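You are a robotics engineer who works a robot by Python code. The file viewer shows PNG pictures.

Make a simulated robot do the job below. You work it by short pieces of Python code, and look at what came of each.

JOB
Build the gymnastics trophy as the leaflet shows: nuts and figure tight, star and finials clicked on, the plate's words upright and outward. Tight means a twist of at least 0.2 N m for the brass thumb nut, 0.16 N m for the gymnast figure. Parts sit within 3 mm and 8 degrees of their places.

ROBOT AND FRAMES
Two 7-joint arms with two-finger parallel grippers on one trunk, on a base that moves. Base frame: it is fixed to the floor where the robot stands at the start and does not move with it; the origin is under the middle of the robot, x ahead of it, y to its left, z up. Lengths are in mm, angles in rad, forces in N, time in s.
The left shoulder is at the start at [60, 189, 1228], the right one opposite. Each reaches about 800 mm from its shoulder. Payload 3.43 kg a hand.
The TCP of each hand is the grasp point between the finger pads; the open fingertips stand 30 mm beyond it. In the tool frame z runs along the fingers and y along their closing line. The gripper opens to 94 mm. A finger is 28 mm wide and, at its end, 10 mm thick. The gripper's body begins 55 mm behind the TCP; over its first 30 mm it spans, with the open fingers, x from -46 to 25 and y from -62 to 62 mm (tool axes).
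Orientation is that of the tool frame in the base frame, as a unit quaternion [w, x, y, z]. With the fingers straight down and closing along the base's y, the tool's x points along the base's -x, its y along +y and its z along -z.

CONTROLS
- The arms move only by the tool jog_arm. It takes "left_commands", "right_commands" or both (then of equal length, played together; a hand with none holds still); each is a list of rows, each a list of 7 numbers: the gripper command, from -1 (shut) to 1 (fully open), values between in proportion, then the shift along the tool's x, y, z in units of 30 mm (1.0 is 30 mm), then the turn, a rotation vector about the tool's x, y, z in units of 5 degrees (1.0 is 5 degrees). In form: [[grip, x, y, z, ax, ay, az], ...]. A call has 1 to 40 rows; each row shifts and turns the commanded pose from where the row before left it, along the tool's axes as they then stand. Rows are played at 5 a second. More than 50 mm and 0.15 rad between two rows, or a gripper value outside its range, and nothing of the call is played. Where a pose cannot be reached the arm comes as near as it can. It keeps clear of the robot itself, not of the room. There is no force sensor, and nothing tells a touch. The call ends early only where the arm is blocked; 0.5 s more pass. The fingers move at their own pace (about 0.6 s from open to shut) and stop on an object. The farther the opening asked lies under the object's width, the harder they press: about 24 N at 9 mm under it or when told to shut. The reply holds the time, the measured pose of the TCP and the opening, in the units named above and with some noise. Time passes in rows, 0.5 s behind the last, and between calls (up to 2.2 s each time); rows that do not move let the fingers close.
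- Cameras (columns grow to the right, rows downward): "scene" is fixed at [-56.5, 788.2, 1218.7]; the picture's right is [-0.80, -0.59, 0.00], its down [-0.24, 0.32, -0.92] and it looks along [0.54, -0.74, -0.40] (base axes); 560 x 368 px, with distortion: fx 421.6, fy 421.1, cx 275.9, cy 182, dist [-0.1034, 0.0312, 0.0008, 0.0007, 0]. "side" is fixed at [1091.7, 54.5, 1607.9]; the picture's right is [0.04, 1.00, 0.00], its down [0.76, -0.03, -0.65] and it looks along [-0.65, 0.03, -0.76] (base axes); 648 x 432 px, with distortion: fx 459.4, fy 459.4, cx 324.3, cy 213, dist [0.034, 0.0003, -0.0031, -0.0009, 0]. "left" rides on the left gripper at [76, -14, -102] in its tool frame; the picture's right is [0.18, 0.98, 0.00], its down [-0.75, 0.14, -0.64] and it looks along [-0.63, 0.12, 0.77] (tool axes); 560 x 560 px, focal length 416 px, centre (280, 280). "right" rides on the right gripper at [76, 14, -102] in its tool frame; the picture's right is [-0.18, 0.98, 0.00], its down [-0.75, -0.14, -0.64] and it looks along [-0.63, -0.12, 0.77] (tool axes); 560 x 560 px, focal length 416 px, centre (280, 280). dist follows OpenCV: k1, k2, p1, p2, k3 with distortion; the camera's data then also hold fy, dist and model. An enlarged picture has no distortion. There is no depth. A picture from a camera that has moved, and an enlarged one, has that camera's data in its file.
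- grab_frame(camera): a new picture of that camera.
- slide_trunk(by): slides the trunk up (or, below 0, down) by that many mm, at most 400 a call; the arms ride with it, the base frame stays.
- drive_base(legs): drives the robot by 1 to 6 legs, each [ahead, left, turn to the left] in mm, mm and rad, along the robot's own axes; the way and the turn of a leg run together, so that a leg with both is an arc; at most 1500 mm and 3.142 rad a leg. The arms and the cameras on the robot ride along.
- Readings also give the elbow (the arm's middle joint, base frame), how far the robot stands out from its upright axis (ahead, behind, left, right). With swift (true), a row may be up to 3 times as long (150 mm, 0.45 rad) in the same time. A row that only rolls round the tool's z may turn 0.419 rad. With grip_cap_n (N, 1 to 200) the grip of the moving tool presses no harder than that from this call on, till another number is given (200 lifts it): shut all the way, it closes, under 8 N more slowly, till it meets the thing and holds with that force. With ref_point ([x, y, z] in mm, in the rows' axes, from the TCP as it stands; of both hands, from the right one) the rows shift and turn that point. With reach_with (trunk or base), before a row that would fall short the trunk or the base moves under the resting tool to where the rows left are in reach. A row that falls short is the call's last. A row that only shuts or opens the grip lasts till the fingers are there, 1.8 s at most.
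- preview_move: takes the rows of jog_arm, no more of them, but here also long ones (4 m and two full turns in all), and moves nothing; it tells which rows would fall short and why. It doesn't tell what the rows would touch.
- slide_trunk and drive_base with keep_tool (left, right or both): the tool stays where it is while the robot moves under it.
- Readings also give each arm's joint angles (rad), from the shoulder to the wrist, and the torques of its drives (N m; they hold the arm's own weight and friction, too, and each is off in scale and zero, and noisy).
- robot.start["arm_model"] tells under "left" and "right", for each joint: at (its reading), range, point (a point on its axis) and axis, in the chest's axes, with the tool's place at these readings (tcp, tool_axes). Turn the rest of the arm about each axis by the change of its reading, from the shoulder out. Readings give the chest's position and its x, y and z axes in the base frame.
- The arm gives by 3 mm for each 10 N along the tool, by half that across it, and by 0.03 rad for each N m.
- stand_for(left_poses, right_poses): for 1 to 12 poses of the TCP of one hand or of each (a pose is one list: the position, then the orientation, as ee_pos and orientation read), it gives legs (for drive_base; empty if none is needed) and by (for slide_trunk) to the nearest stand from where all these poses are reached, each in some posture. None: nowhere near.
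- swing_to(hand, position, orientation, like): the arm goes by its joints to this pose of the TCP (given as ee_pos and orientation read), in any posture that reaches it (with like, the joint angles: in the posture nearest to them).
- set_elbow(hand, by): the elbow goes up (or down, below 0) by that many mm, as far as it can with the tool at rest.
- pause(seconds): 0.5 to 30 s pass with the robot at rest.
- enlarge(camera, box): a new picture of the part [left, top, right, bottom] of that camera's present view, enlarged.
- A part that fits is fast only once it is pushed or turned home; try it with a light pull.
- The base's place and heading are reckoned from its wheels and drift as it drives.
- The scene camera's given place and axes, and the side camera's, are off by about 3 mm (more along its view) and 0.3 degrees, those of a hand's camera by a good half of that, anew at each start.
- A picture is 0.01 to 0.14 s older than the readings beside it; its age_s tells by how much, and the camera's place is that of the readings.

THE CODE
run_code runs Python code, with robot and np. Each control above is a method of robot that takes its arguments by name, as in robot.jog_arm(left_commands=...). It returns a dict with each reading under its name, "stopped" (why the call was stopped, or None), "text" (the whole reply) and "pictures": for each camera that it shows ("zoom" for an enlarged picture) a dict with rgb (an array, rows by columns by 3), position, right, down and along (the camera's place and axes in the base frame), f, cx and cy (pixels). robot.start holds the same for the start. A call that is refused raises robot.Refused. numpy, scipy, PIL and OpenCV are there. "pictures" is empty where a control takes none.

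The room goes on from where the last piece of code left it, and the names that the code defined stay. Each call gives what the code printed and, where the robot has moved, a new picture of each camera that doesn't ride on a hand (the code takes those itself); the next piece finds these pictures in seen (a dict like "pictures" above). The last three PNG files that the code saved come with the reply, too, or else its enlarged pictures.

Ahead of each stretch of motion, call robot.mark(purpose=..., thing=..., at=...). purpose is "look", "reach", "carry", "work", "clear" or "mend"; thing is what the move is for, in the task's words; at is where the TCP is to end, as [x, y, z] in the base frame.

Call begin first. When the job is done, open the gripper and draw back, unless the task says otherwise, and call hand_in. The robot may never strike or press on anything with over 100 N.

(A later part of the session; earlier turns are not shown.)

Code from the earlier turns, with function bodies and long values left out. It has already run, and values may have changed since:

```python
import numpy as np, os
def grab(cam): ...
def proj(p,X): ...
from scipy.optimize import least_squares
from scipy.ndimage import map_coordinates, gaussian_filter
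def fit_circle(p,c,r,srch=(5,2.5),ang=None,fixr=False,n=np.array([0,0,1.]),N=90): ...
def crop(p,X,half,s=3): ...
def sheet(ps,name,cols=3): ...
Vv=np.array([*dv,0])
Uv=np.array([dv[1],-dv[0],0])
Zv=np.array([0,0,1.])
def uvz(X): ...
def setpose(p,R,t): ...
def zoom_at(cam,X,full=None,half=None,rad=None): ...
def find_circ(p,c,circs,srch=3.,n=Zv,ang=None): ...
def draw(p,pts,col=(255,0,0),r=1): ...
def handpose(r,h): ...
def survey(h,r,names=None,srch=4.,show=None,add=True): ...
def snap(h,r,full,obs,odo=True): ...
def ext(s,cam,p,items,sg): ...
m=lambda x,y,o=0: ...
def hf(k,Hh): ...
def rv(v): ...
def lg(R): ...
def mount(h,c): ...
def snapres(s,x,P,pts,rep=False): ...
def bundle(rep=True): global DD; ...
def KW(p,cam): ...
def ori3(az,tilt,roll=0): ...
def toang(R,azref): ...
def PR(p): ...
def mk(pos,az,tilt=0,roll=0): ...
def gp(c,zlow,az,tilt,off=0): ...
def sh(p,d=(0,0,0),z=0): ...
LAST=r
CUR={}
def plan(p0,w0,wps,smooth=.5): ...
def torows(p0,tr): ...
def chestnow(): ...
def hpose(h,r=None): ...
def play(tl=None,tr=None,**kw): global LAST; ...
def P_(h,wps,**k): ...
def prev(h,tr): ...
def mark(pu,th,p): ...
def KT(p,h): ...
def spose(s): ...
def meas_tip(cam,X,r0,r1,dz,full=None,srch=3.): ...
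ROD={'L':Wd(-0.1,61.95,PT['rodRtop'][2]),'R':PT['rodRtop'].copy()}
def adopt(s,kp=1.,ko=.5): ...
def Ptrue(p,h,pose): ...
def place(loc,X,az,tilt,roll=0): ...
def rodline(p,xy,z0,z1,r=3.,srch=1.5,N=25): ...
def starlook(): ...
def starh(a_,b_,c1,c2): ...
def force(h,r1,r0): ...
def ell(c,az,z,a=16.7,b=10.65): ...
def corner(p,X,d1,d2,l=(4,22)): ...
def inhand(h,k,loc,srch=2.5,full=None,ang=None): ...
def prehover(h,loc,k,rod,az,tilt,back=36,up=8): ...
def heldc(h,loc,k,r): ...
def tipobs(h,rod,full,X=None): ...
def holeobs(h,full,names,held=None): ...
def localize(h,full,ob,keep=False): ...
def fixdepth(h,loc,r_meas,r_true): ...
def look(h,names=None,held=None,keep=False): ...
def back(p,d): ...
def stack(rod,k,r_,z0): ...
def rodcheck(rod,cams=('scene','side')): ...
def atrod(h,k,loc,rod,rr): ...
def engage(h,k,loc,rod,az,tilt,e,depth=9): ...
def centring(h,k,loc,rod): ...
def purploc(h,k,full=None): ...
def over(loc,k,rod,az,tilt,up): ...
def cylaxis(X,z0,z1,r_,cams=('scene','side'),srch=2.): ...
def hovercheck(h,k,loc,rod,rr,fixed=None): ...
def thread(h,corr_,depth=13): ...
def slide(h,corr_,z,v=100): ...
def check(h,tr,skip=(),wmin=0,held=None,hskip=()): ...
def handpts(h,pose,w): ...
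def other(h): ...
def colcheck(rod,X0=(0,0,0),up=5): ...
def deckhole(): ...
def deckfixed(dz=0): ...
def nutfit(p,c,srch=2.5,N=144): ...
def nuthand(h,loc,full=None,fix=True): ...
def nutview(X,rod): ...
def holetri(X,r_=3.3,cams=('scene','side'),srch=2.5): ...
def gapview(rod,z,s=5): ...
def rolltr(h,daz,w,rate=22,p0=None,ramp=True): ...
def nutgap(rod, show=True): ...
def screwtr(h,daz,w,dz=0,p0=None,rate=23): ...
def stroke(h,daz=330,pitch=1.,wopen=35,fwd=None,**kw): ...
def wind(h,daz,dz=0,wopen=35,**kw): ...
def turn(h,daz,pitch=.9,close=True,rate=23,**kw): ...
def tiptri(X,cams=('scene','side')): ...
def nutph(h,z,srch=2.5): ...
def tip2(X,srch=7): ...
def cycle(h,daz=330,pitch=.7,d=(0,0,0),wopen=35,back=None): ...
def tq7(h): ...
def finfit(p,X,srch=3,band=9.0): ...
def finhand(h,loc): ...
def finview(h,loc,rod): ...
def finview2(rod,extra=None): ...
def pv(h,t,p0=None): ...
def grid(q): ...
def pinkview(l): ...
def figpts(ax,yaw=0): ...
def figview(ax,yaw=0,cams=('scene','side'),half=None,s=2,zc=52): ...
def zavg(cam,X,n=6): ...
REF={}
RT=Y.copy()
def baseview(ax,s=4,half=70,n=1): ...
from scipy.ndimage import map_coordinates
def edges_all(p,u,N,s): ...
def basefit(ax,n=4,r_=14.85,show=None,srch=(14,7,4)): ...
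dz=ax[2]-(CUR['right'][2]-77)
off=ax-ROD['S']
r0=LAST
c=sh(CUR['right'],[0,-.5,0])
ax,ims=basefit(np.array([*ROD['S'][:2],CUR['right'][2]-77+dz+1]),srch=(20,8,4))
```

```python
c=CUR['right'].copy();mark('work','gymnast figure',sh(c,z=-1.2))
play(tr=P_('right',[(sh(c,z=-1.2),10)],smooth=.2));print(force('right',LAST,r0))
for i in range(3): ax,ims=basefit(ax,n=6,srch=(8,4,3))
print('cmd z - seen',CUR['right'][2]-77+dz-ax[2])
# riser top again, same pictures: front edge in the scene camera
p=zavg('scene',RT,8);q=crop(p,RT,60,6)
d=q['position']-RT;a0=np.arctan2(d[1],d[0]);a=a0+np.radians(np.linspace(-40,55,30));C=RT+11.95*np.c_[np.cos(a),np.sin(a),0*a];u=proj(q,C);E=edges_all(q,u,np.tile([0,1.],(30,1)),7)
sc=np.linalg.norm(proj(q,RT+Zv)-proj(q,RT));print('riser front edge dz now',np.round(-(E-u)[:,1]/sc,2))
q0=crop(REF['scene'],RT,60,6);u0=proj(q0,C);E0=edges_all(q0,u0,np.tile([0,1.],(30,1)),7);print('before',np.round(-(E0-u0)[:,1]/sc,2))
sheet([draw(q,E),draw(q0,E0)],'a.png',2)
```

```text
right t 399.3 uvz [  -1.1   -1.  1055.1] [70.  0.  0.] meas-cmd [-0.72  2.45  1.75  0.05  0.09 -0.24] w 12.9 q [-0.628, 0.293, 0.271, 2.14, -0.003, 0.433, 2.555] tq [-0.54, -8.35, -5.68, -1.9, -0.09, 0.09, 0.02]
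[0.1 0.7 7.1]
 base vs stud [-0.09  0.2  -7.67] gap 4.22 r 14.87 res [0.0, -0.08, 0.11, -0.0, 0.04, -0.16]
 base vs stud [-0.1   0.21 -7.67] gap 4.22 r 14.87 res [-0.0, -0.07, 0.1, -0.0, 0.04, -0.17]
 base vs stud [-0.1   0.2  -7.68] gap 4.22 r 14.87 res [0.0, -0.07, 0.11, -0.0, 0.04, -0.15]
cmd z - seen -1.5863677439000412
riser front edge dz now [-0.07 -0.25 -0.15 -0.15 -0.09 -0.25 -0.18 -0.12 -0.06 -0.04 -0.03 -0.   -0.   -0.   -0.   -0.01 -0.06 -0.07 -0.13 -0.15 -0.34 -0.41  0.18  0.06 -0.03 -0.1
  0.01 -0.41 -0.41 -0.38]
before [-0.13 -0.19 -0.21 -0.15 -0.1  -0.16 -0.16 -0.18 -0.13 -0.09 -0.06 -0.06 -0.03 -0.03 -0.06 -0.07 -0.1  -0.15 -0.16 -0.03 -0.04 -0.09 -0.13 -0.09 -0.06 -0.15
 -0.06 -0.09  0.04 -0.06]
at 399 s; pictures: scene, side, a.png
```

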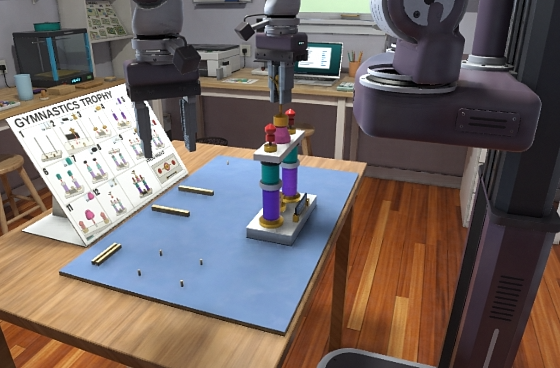

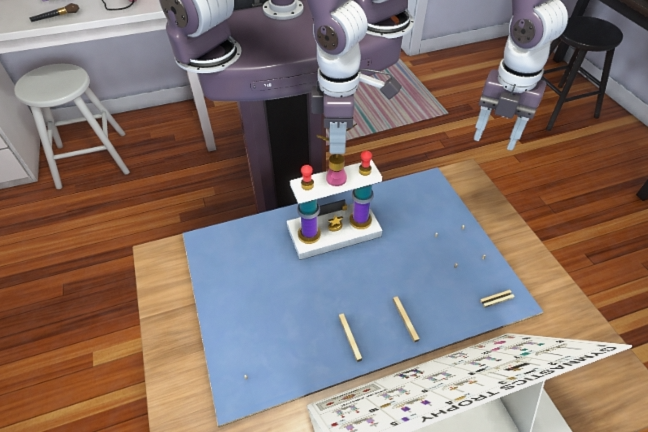

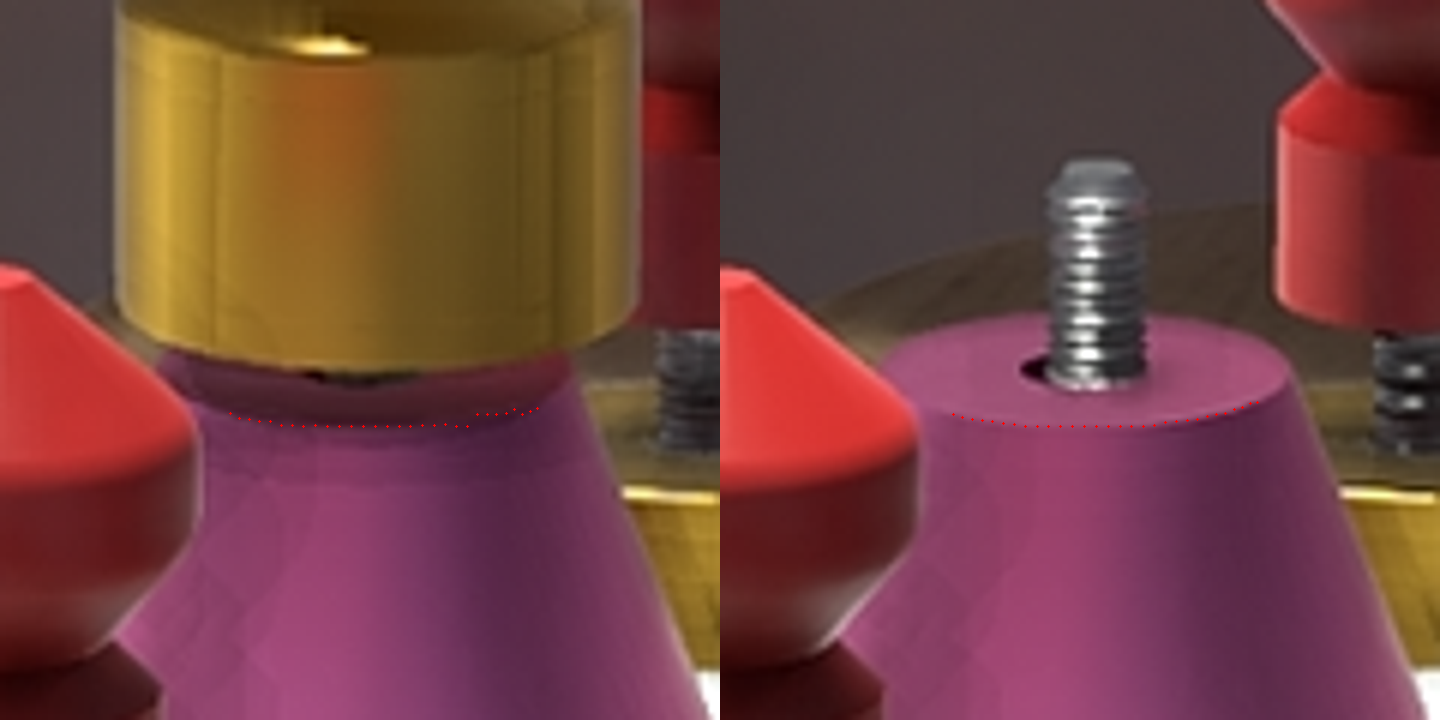

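```python
mark('work','gymnast figure',CUR['right'])
c=CUR['right'].copy()
a=screwtr('right',-20,0,0,rate=12);p=a[-1][0]
a+=[(p,94)]+screwtr('right',180,94,1.0,p0=p)
t1=pv('right',a);print(t1)
if 'every' in t1:
    play(tr=a);TOT=20
    ax,ims=basefit(ax,n=3,srch=(8,4,3))
    full=grab('right')
    sheet(figview(ax,70-20-270,half=200,s=2),'b.png');sheet(ims+[full],'a.png')
```

```text
every row is in reach
right t 402.7 uvz [  -1.1   -1.  1056.1] [230.   0.   0.] meas-cmd [0.88 2.04 0.25 0.14 0.32 0.06] w 94.0 q [-0.628, 0.276, 0.311, 2.11, -0.005, 0.447, -0.236] tq [-0.8, -9.53, -7.81, -3.09, -0.01, -0.01, -0.02]
 base vs stud [-0.1   0.1  -7.68] gap 4.22 r 14.91 res [-0.04, -0.0, 0.16, 0.07, 0.02, 0.03]
at 403 s; pictures: scene, side, b.png, a.png
```

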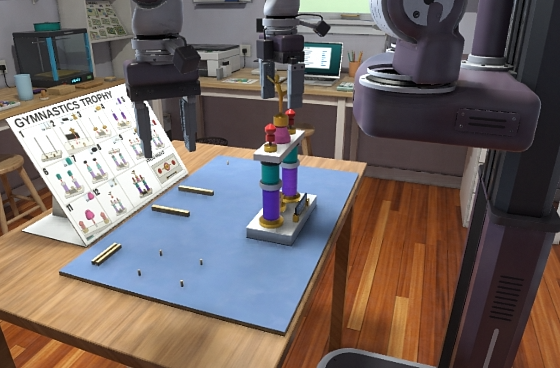

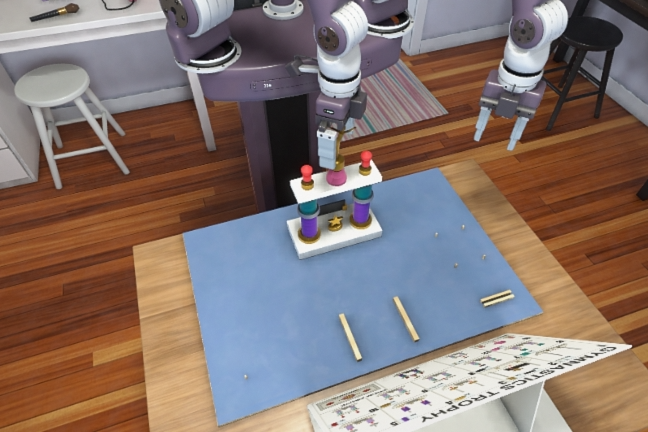

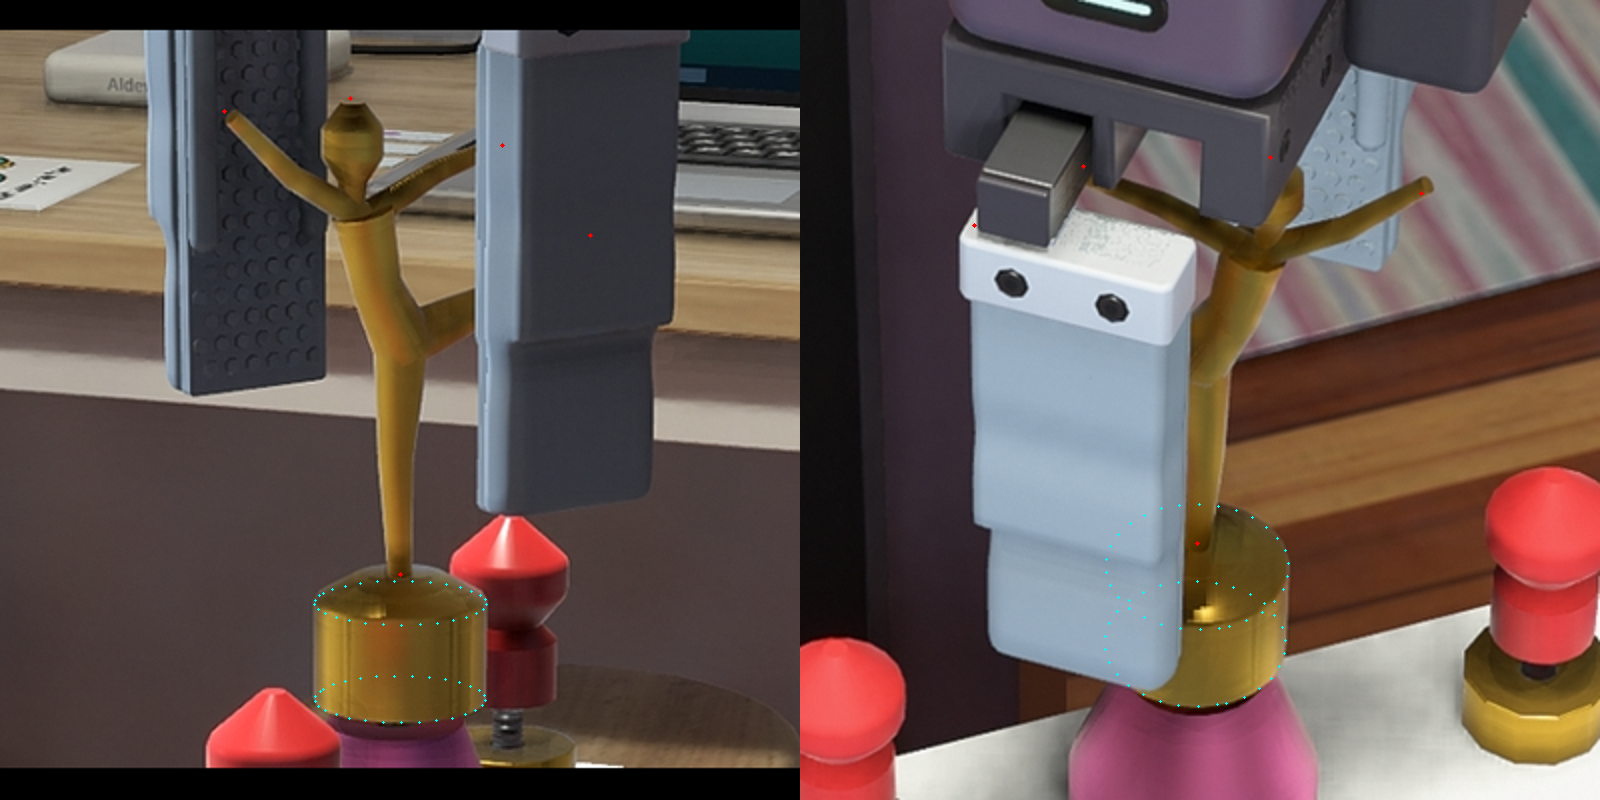

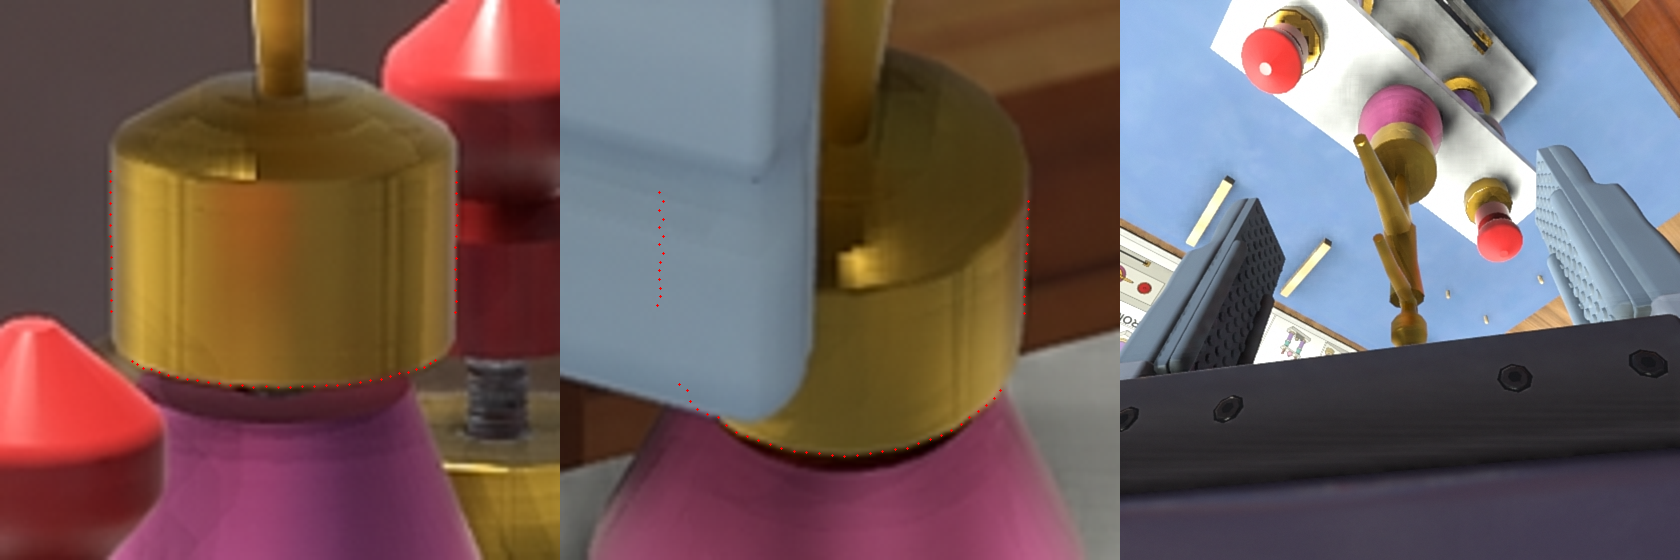

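```python
def figcentre(ax):
    full=grab('right');X=ax+[0,0,17.6];z=zoom_at('right',X,full,half=50);p=Ptrue(z,'right',CUR['right'])
    c_,s_=find_circ(p,X,[(14.85,0)],3.5);o=fit_circle(p,c_,14.85,srch=(7,4));t,R=PR(CUR['right'])
    print('  rim in tool',(R.T@(o['c']-t)).round(2),'world off',(o['c']-t)[:2].round(2),'r %.2f res %.2f'%(o['r'],o['res']));return o['c']-t,draw(p,o['E'])
d,im=figcentre(ax)
full=grab('right');ims=[im]
for k in('L','R'):
    X=ROD[k]+[0,0,24.3];z=zoom_at('right',X-[0,0,5],full,half=48);p=Ptrue(z,'right',CUR['right']);f,o,im=finfit(p,X);ims.append(im)
print(hpose('right')-CUR['right'],CUR['right'][:2]-ROD['S'][:2])
sheet(ims,'a.png')
```

```text
rim in tool [-0.17  0.44 58.18] world off [-0.34  0.33] r 14.87 res 0.03
  top [-0.42 -0.59  0.  ] r 1.99 res 0.01 rim [-0.28  0.   -9.  ] r 10.91 res 0.05
  top [-0.59 -1.05  0.  ] r 1.99 res 0.00 rim [-0.49 -0.99 -9.  ] r 10.88 res 0.03
[0.87558345 2.04195857 0.25480267 0.14472181 0.31762058 0.06389016] [-0.01951146 -1.23228701]
at 403 s; pictures: a.png
```

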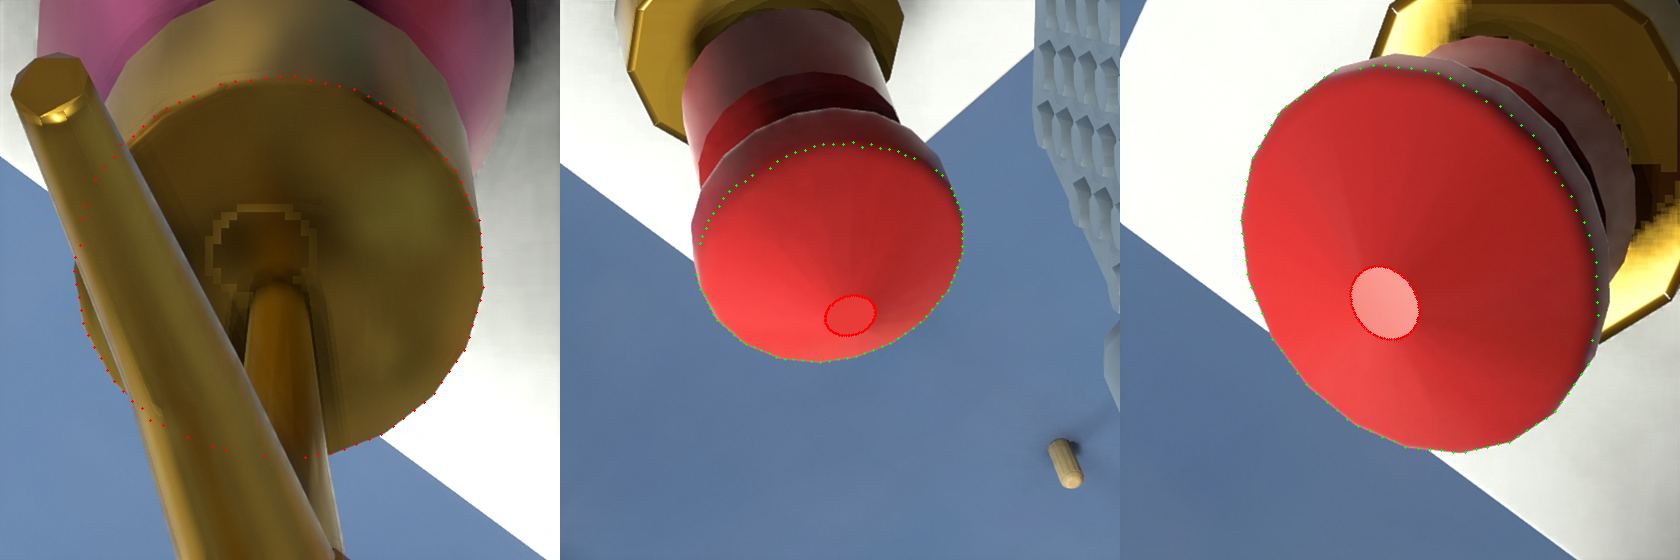

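```python
def half(dz=-.5,up=0,daz=180):
    global TOT
    c=CUR['right'].copy();a=[(c,0)]+screwtr('right',-daz,0,dz);p=a[-1][0]
    a+=[(p,94)]+screwtr('right',180,94,up,p0=p);r=play(tr=a);TOT+=daz;return r
mark('work','gymnast figure',sh(CUR['right'],z=-.5))
c=CUR['right'].copy()
play(tr=[(c,0),(sh(c,z=-.8),0)]+screwtr('right',-180,0,-.6,p0=sh(c,z=-.8)));TOT+=180
print(force('right',LAST,r0))
ax,ims=basefit(ax-[0,0,.3],n=3,srch=(8,4,3))
sheet(ims+[grab('right')],'a.png')
```

```text
right t 405.9 uvz [  -1.1   -1.  1054.7] [50.  0.  0.] meas-cmd [ 0.57  0.84  2.05  0.05 -0.19  0.13] w 13.2 q [-0.627, 0.253, 0.353, 2.087, 0.003, 0.452, 2.897] tq [-0.89, -7.76, -6.86, -3.43, 0.47, -0.27, -0.02]
[ 1.8 -3.7  7. ]
 base vs stud [-0.09  0.16 -8.2 ] gap 3.70 r 14.93 res [-0.05, 0.03, 0.23, 0.07, 0.02, 0.09]
at 406 s; pictures: scene, side, a.png
```

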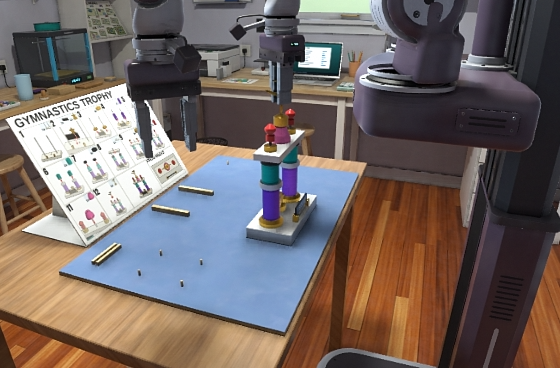

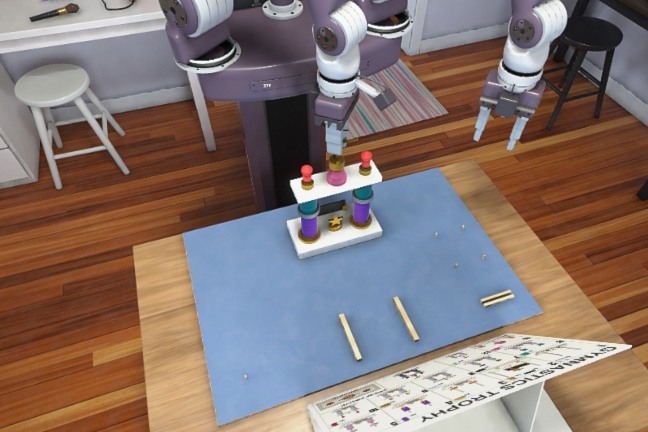

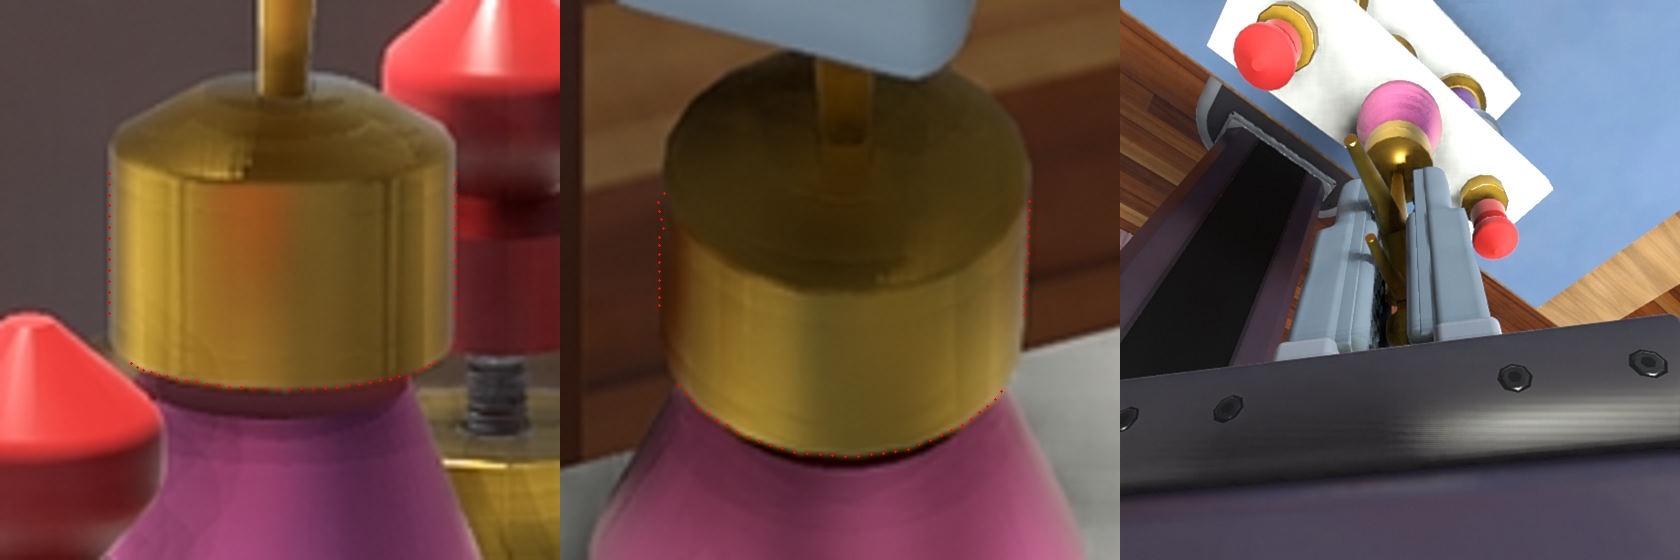

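```python
def halfs(n,dz=-.5,up=0,last=180):
    global TOT
    c=CUR['right'].copy();a=[]
    for i in range(n):
        daz=last if i==n-1 else 180
        a+=[(c,94)]+screwtr('right',180,94,up if i==0 else 0,p0=c);c=a[-1][0]
        a+=[(c,0)]+screwtr('right',-daz,0,dz*daz/180,p0=c);c=a[-1][0];TOT+=daz
    return play(tr=a)
mark('work','gymnast figure',sh(CUR['right'],z=-1.2))
halfs(2,up=.8);print(force('right',LAST,r0));ax,ims=basefit(ax-[0,0,1],n=3,srch=(8,4,3))
if 12<LAST['right_width']<14.5 and not LAST['stopped'] and np.linalg.norm((ax-ROD['S'])[:2])<2:
    halfs(2);print(force('right',LAST,r0));ax,ims=basefit(ax-[0,0,1],n=3,srch=(8,4,3))
print(TOT);sheet(ims+[grab('right')],'a.png')
```

```text
right t 417.4 uvz [  -1.1   -1.  1054.5] [50.  0.  0.] meas-cmd [ 0.97  1.54 -0.35 -0.11 -0.1   0.06] w 13.3 q [-0.627, 0.22, 0.424, 2.047, -0.002, 0.452, 2.906] tq [0.18, -9.36, -8.44, -3.39, 0.22, 0.02, 0.01]
[ 0.3 -0.5  0.5]
 base vs stud [-0.    0.34 -9.22] gap 2.67 r 14.94 res [-0.02, -0.04, 0.21, 0.04, 0.05, -0.03]
right t 428.8 uvz [  -1.1   -1.  1053.5] [50.  0.  0.] meas-cmd [ 0.97  0.94 -0.35  0.14 -0.13  0.22] w 13.3 q [-0.625, 0.182, 0.494, 2.005, 0.005, 0.461, 2.89] tq [-1.04, -9.55, -7.72, -2.57, 0.22, 0.35, 0.0]
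[ 2.7 -0.   0.2]
 base vs stud [  0.02   0.29 -10.15] gap 1.75 r 14.94 res [-0.04, -0.02, 0.21, 0.04, 0.05, 0.02]
920
at 429 s; pictures: scene, side, a.png
```

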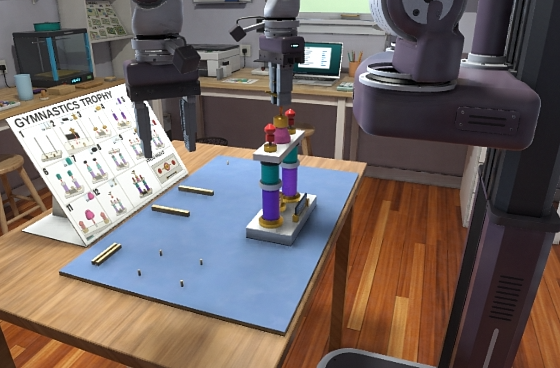

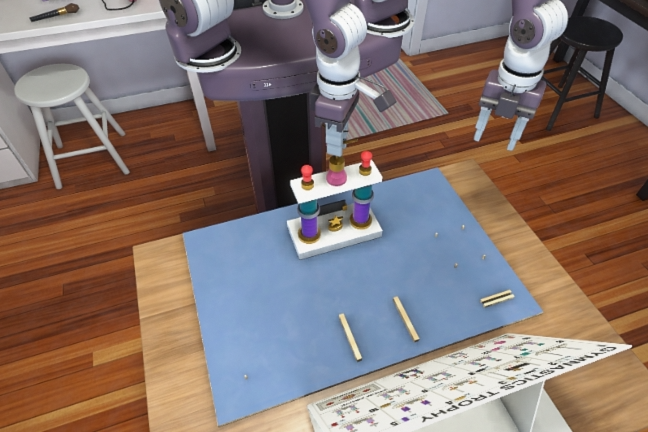

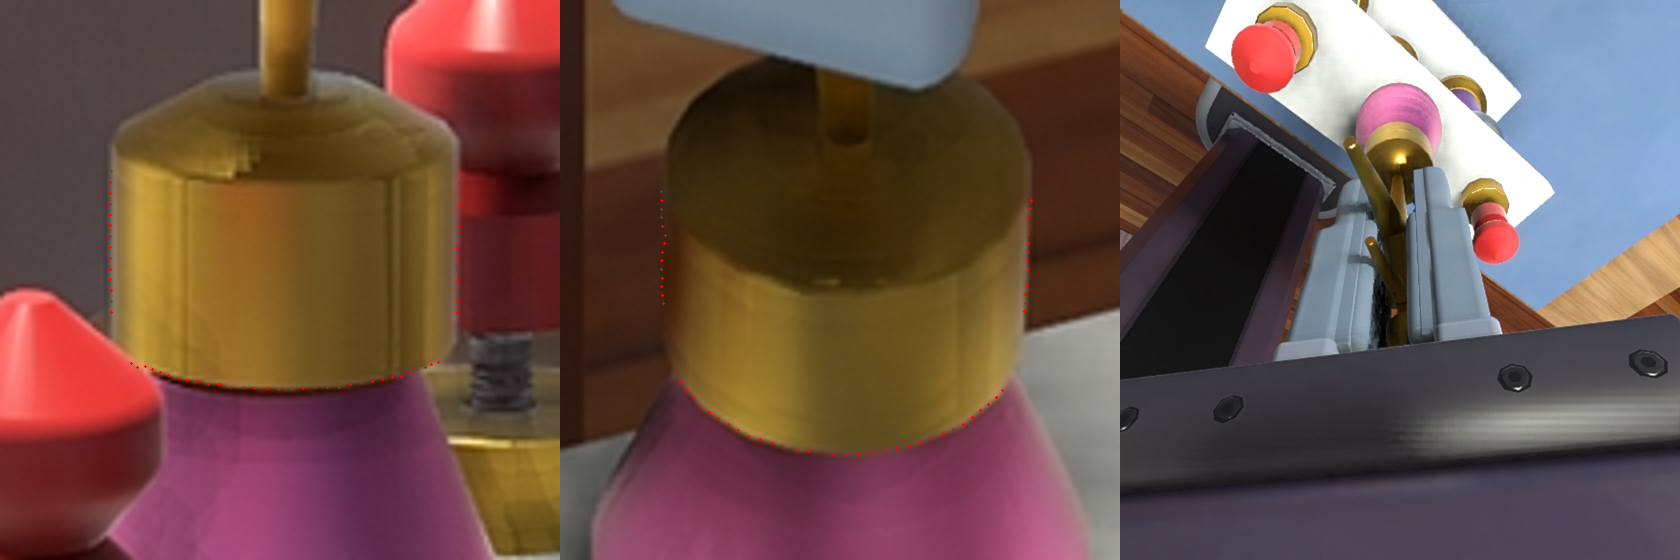

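```python
mark('work','gymnast figure',sh(CUR['right'],z=-1.5))
halfs(2);ax,ims=basefit(ax-[0,0,1],n=3,srch=(8,4,3))
if abs(tq7('right'))<.08 and ax[2]-RT[2]>.55:
    halfs(1);print(force('right',LAST,r0));ax,ims=basefit(ax-[0,0,.5],n=3,srch=(8,4,3))
print(TOT,tq7('right'));sheet(ims+[grab('right')],'a.png')
```

```text
right t 440.4 uvz [  -1.1   -1.  1052.5] [50.  0.  0.] meas-cmd [-0.44  0.05 -1.05 -0.21 -0.13  0.22] w 13.2 q [-0.625, 0.169, 0.531, 1.979, 0.003, 0.466, 2.899] tq [-1.41, -9.53, -8.86, -3.96, 0.4, -0.28, -0.02]
 base vs stud [  0.09   0.36 -11.15] gap 0.75 r 14.95 res [-0.06, -0.02, 0.16, 0.04, 0.05, 0.0]
right t 446.5 uvz [  -1.1   -1.  1052. ] [50.  0.  0.] meas-cmd [-0.42  3.15 -0.65 -0.11  0.    0.  ] w 13.2 q [-0.628, 0.166, 0.534, 1.979, 0.003, 0.463, 2.901] tq [0.09, -8.63, -7.66, -3.01, -0.07, -0.02, 0.0]
[-1.1  0.5  3.3]
 base vs stud [  0.18   0.39 -11.64] gap 0.26 r 14.92 res [-0.05, -0.0, 0.17, 0.04, 0.02, 0.02]
1460 0.0
at 446 s; pictures: scene, side, a.png
```

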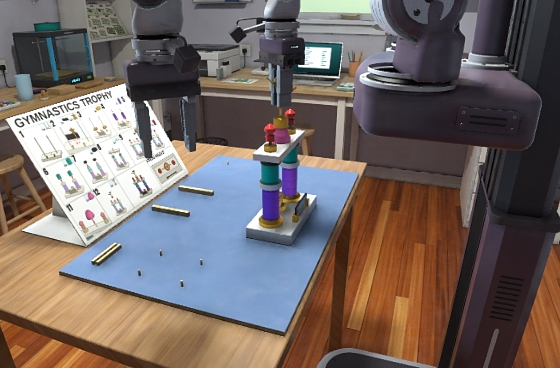

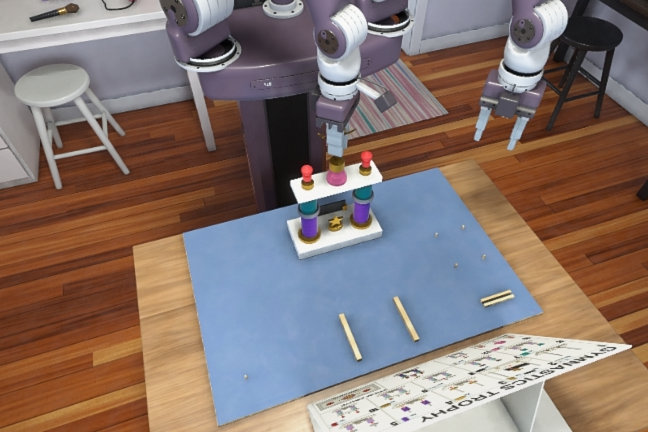

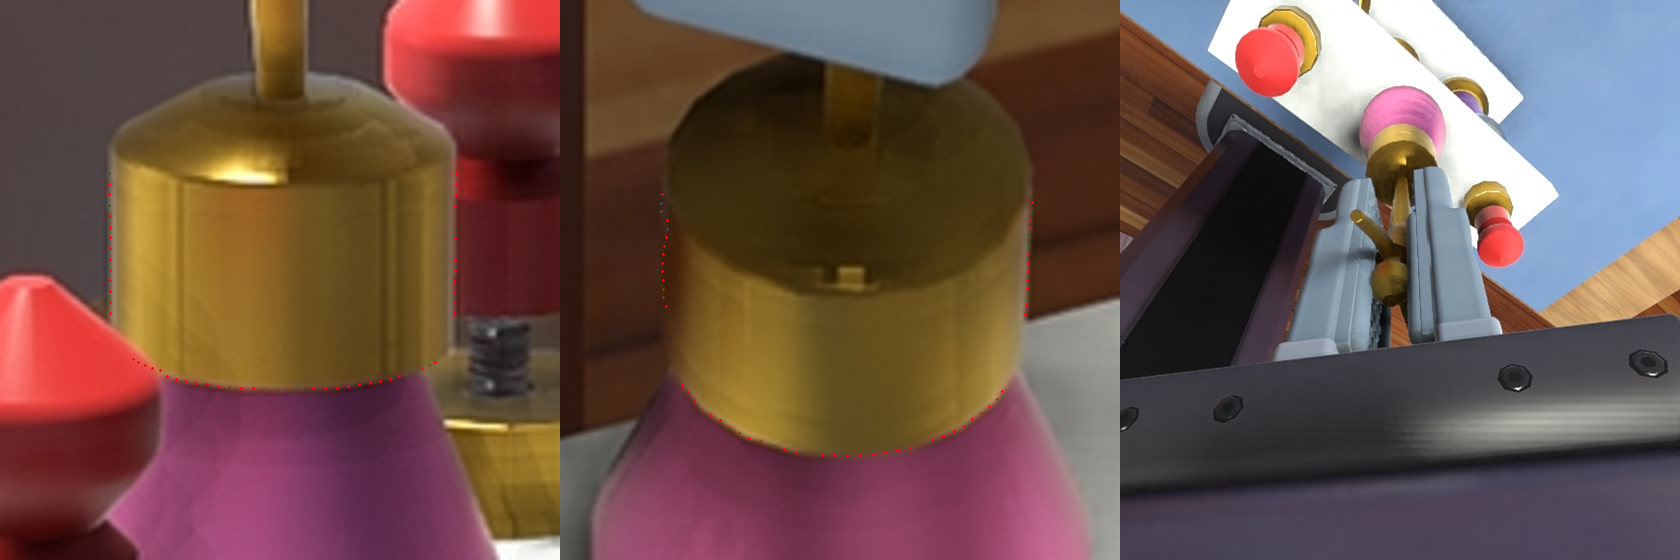

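```python
mark('work','gymnast figure',sh(CUR['right'],z=-.6))
halfs(1,dz=-1.0,last=95)
while abs(tq7('right'))<.12 and TOT<1600:
    turn('right',15,pitch=1.,close=False);TOT+=15
print(TOT,tq7('right'))
ax,ims=basefit(ax-[0,0,.3],n=3,srch=(8,4,3))
sheet(ims+[grab('right')],'a.png')
```

```text
right t 451.5 uvz [  -1.1   -1.  1051.5] [135.   0.   0.] meas-cmd [-0.02  2.85 -0.22  0.35 -0.3   0.28] w 13.1 q [-0.634, 0.164, 0.541, 1.97, -0.01, 0.469, 1.428] tq [-0.73, -9.03, -7.91, -2.63, 0.48, 0.4, 0.21]
1555 0.21
 base vs stud [  0.03   0.36 -11.85] gap 0.04 r 14.91 res [-0.05, 0.01, 0.2, 0.06, 0.03, 0.02]
at 452 s; pictures: scene, side, a.png
```

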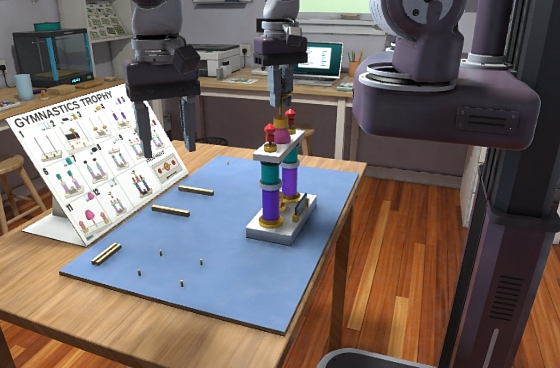

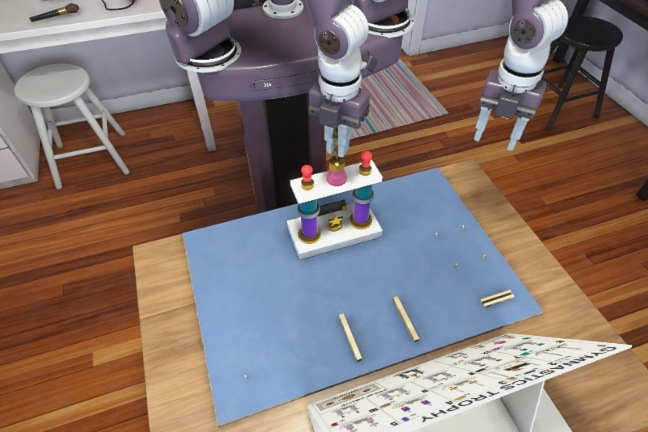

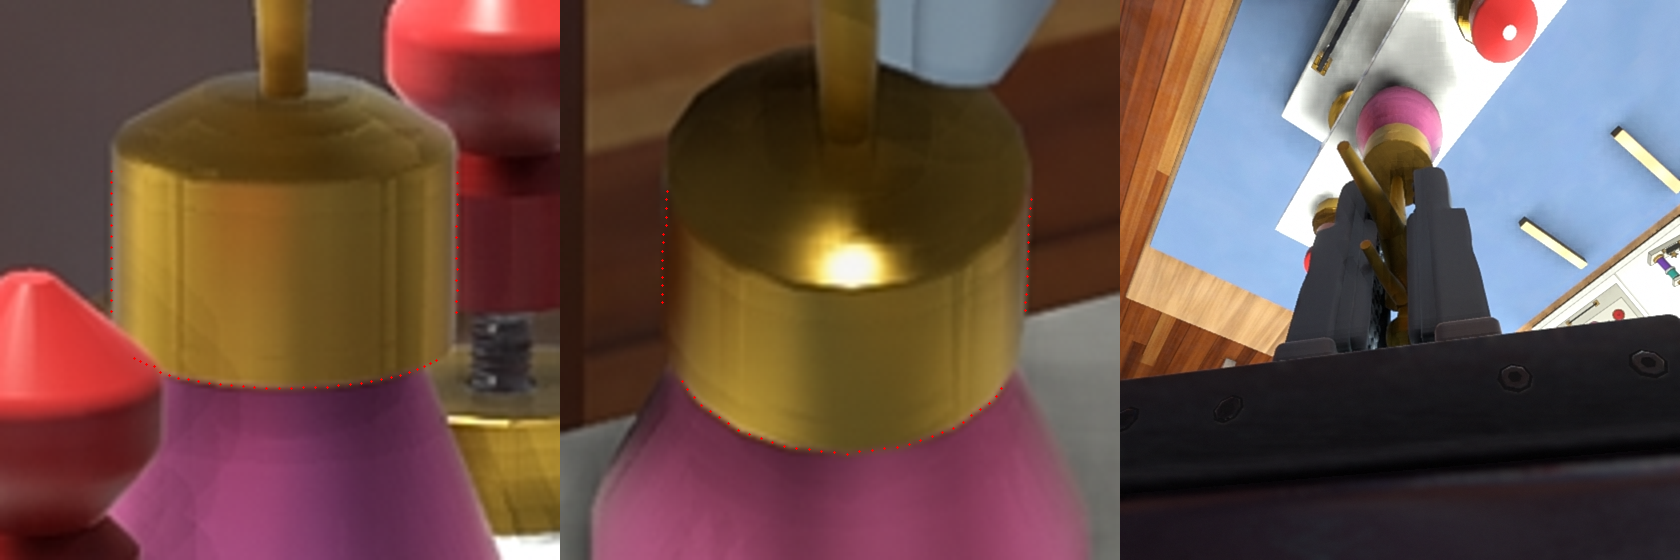

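```python
r=robot.grab_frame(camera='right');print([k for k in r if 'torq' in k],r.get('right_joint torques'))
def figyaw():
    full=grab('right');t,R=PR(CUR['right']);X=t+R@np.array([37.8,0,CUR['right'][2]-(ax[2]+76.3)])
    z=zoom_at('right',X,full,half=48);p=Ptrue(z,'right',CUR['right']);return draw(draw(p,proj(p,X),(255,0,0),3),proj(p,np.array([X+R[:,1]*37.8*np.radians(a) for a in(-10,-5,5,10)])),(0,255,255),2)
im0=figyaw()
c=CUR['right'].copy();mark('work','gymnast figure',sh(c,z=-3.5))
play(tr=[(c+[0,0,-2,-2,0,0],0),(c+[0,0,-3.5,-7,0,0],0),(c+[0,0,-3.5,-12,0,0],0)]);TOT+=12
print(TOT,force('right',LAST,r0))
sheet([im0,figyaw(),grab('right')],'a.png')
```

```text
[] None
right t 452.7 uvz [  -1.1   -1.  1048. ] [123.   0.   0.] meas-cmd [ 0.38  2.75  3.18  0.63 -0.18  0.18] w 13.6 q [-0.628, 0.168, 0.541, 1.965, -0.007, 0.469, 1.623] tq [0.0, -6.53, -4.86, -1.03, 0.73, -0.09, 0.49]
1567 [ 3.2 -2.4 12.3]
at 453 s; pictures: scene, side, a.png
```

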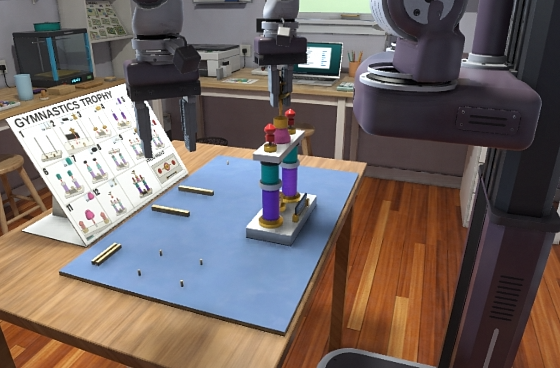

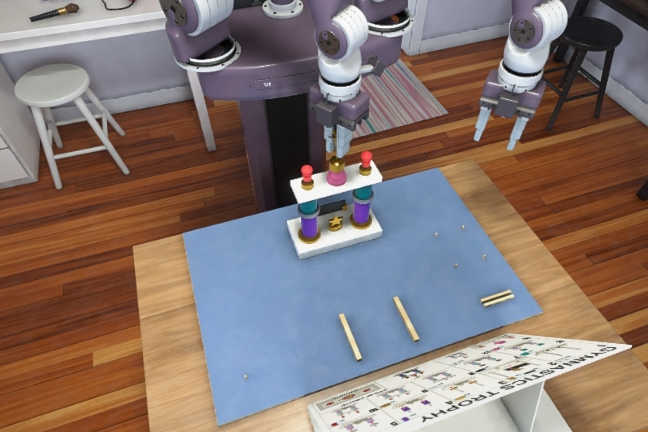

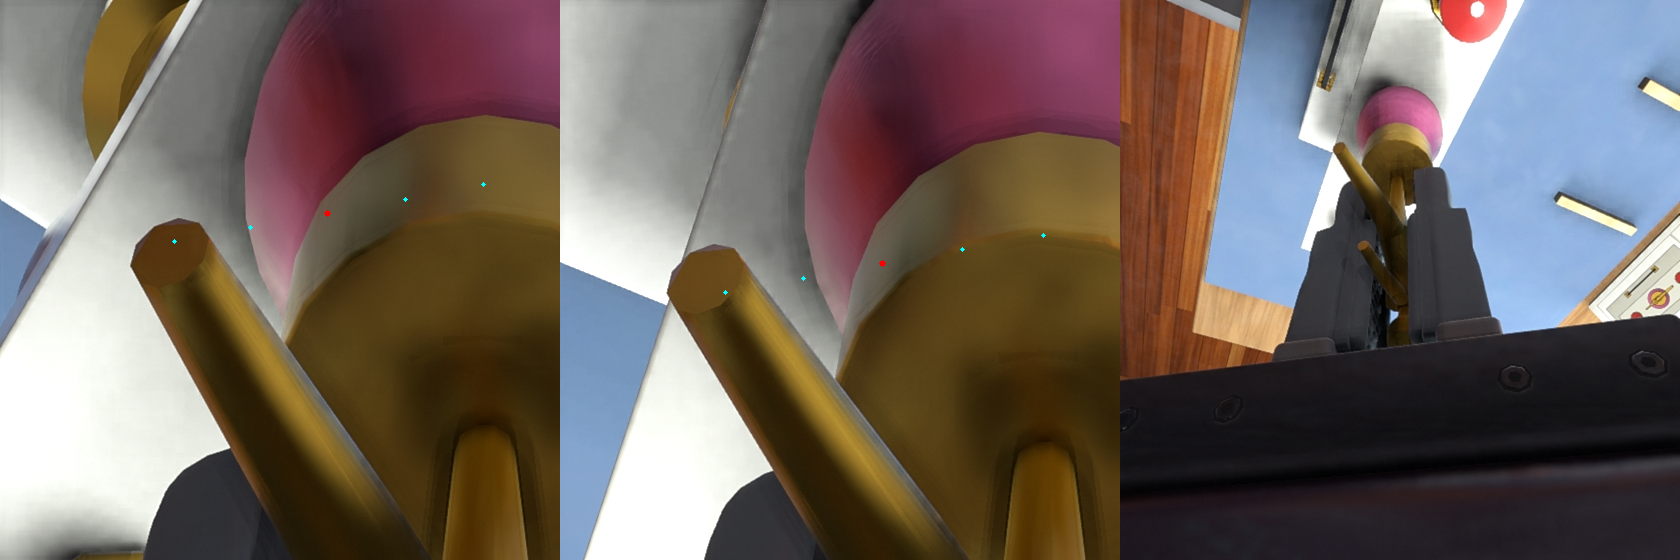

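```python
def headings(show=True):
    """table azimuth of the raised leg and of the trophy, from the hand camera"""
    full=grab('right');t,R=PR(CUR['right']);pw=Ptrue(full,'right',CUR['right']);P={};ims=[]
    for k in('L','R'):
        X=ROD[k]+[0,0,24.3];uv=proj(pw,X)
        if 15<uv[0]<545 and 5<uv[1]<300:
            z=zoom_at('right',X,full,half=48)
            if z is not None:
                p=Ptrue(z,'right',CUR['right']);c_,s_=find_circ(p,X,[(2,0),(11,-9)],6);P[k]=c_;print('  finial',k,(uvz(c_)-uvz(X)).round(2),round(s_,1))
    return full
c=CUR['right'].copy();mark('work','gymnast figure',sh(c,z=3.3))
play(tr=[(c+[0,0,1.7,0,0,0],0),(c+[0,0,3.3,0,0,0],0)]);print(force('right',LAST,r0))
im1=figyaw()
sheet([im1,headings()]+figview(ax,45,cams=('side',),half=140,s=2),'a.png')
```

```text
right t 453.2 uvz [  -1.1   -1.  1051.3] [123.   0.   0.] meas-cmd [ 0.38  2.75 -0.12  0.48 -0.33  0.25] w 13.6 q [-0.63, 0.166, 0.541, 1.967, -0.007, 0.469, 1.627] tq [-1.03, -8.97, -7.63, -2.32, 0.7, 0.4, 0.36]
[ 5.3 -1.7  1. ]
  finial R [1.02 8.07 0.  ] 1.2
at 453 s; pictures: scene, side, a.png
```

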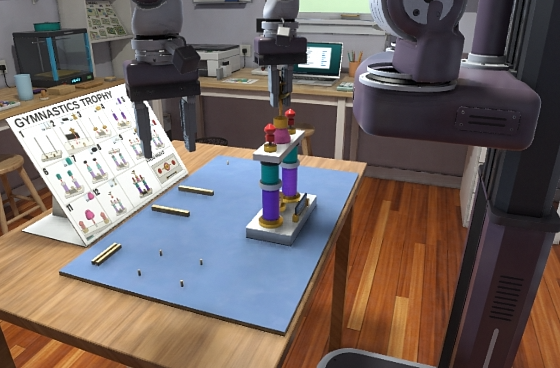

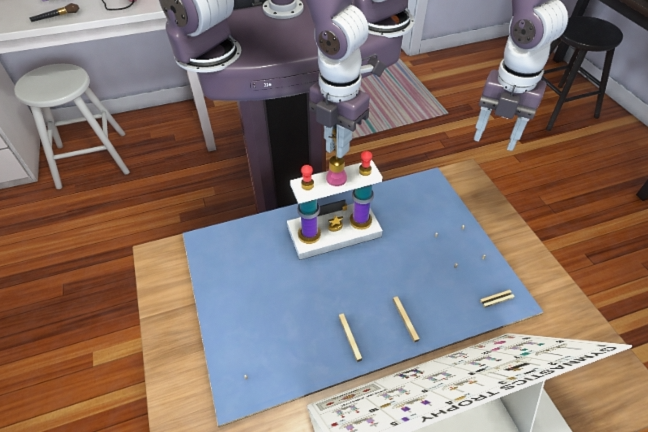

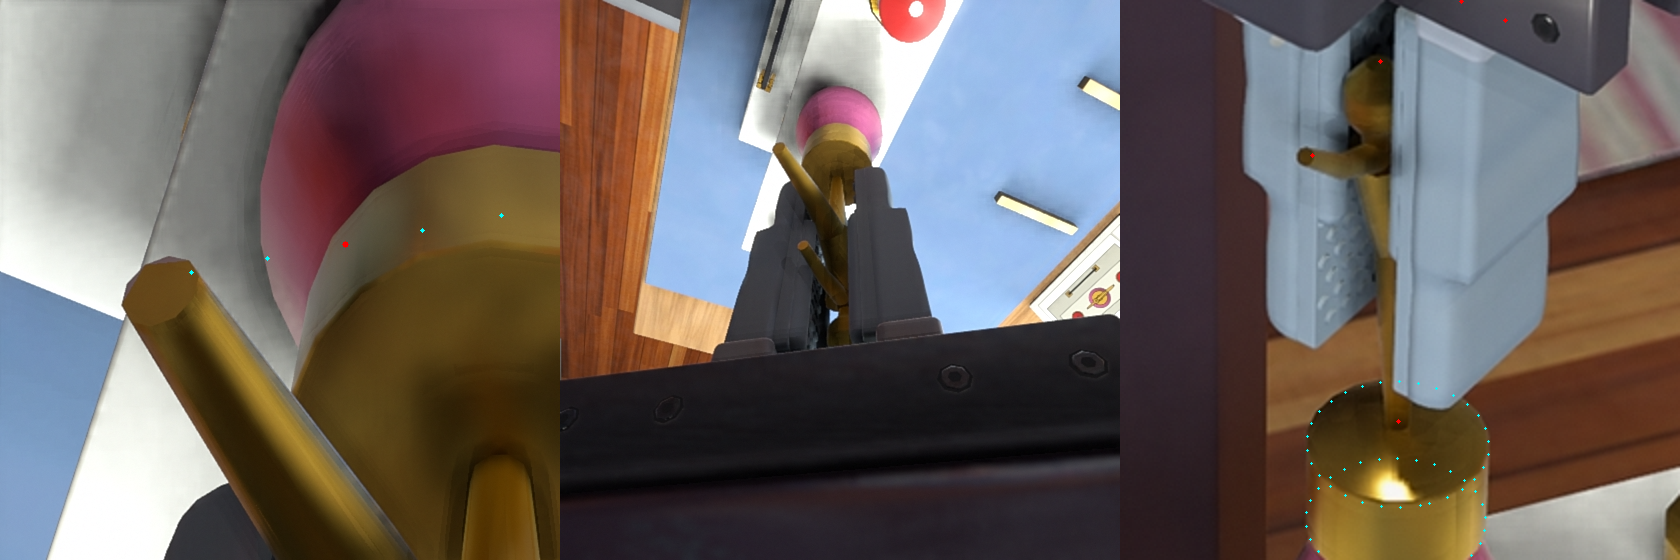

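```python
def armtip(yaw):
    a=np.radians(yaw);V=Vv*np.cos(a)-Uv*np.sin(a);X=ax+V*-33.7+Zv*103.3
    p=crop(zavg('side',X,2),X,30,8);pts=[]
    for d in(-10,-5,0,5,10):
        b=np.radians(yaw+d);pts.append(ax+(Vv*np.cos(b)-Uv*np.sin(b))*-33.7+Zv*103.3)
    return draw(draw(p,proj(p,np.array(pts)),(0,255,255),2),proj(p,X),(255,0,0),3)
A0=[armtip(45)]+[finview2('L')[1]]
turn('right',4,pitch=0,close=False);TOT+=4;print(force('right',LAST,r0))
A1=[armtip(45)]+[finview2('L')[1]]
sheet(A0+[im1]+A1+[figyaw()],'a.png')
```

```text
right t 453.9 uvz [  -1.1   -1.  1051.3] [119.   0.   0.] meas-cmd [ 0.68  2.14 -0.92  0.97 -0.42  0.45] w 14.3 q [-0.634, 0.164, 0.541, 1.969, -0.016, 0.473, 1.702] tq [-0.85, -9.15, -7.3, -1.84, 0.78, 0.04, 0.56]
[ 4.9 -2.6  3.3]
at 454 s; pictures: scene, side, a.png
```

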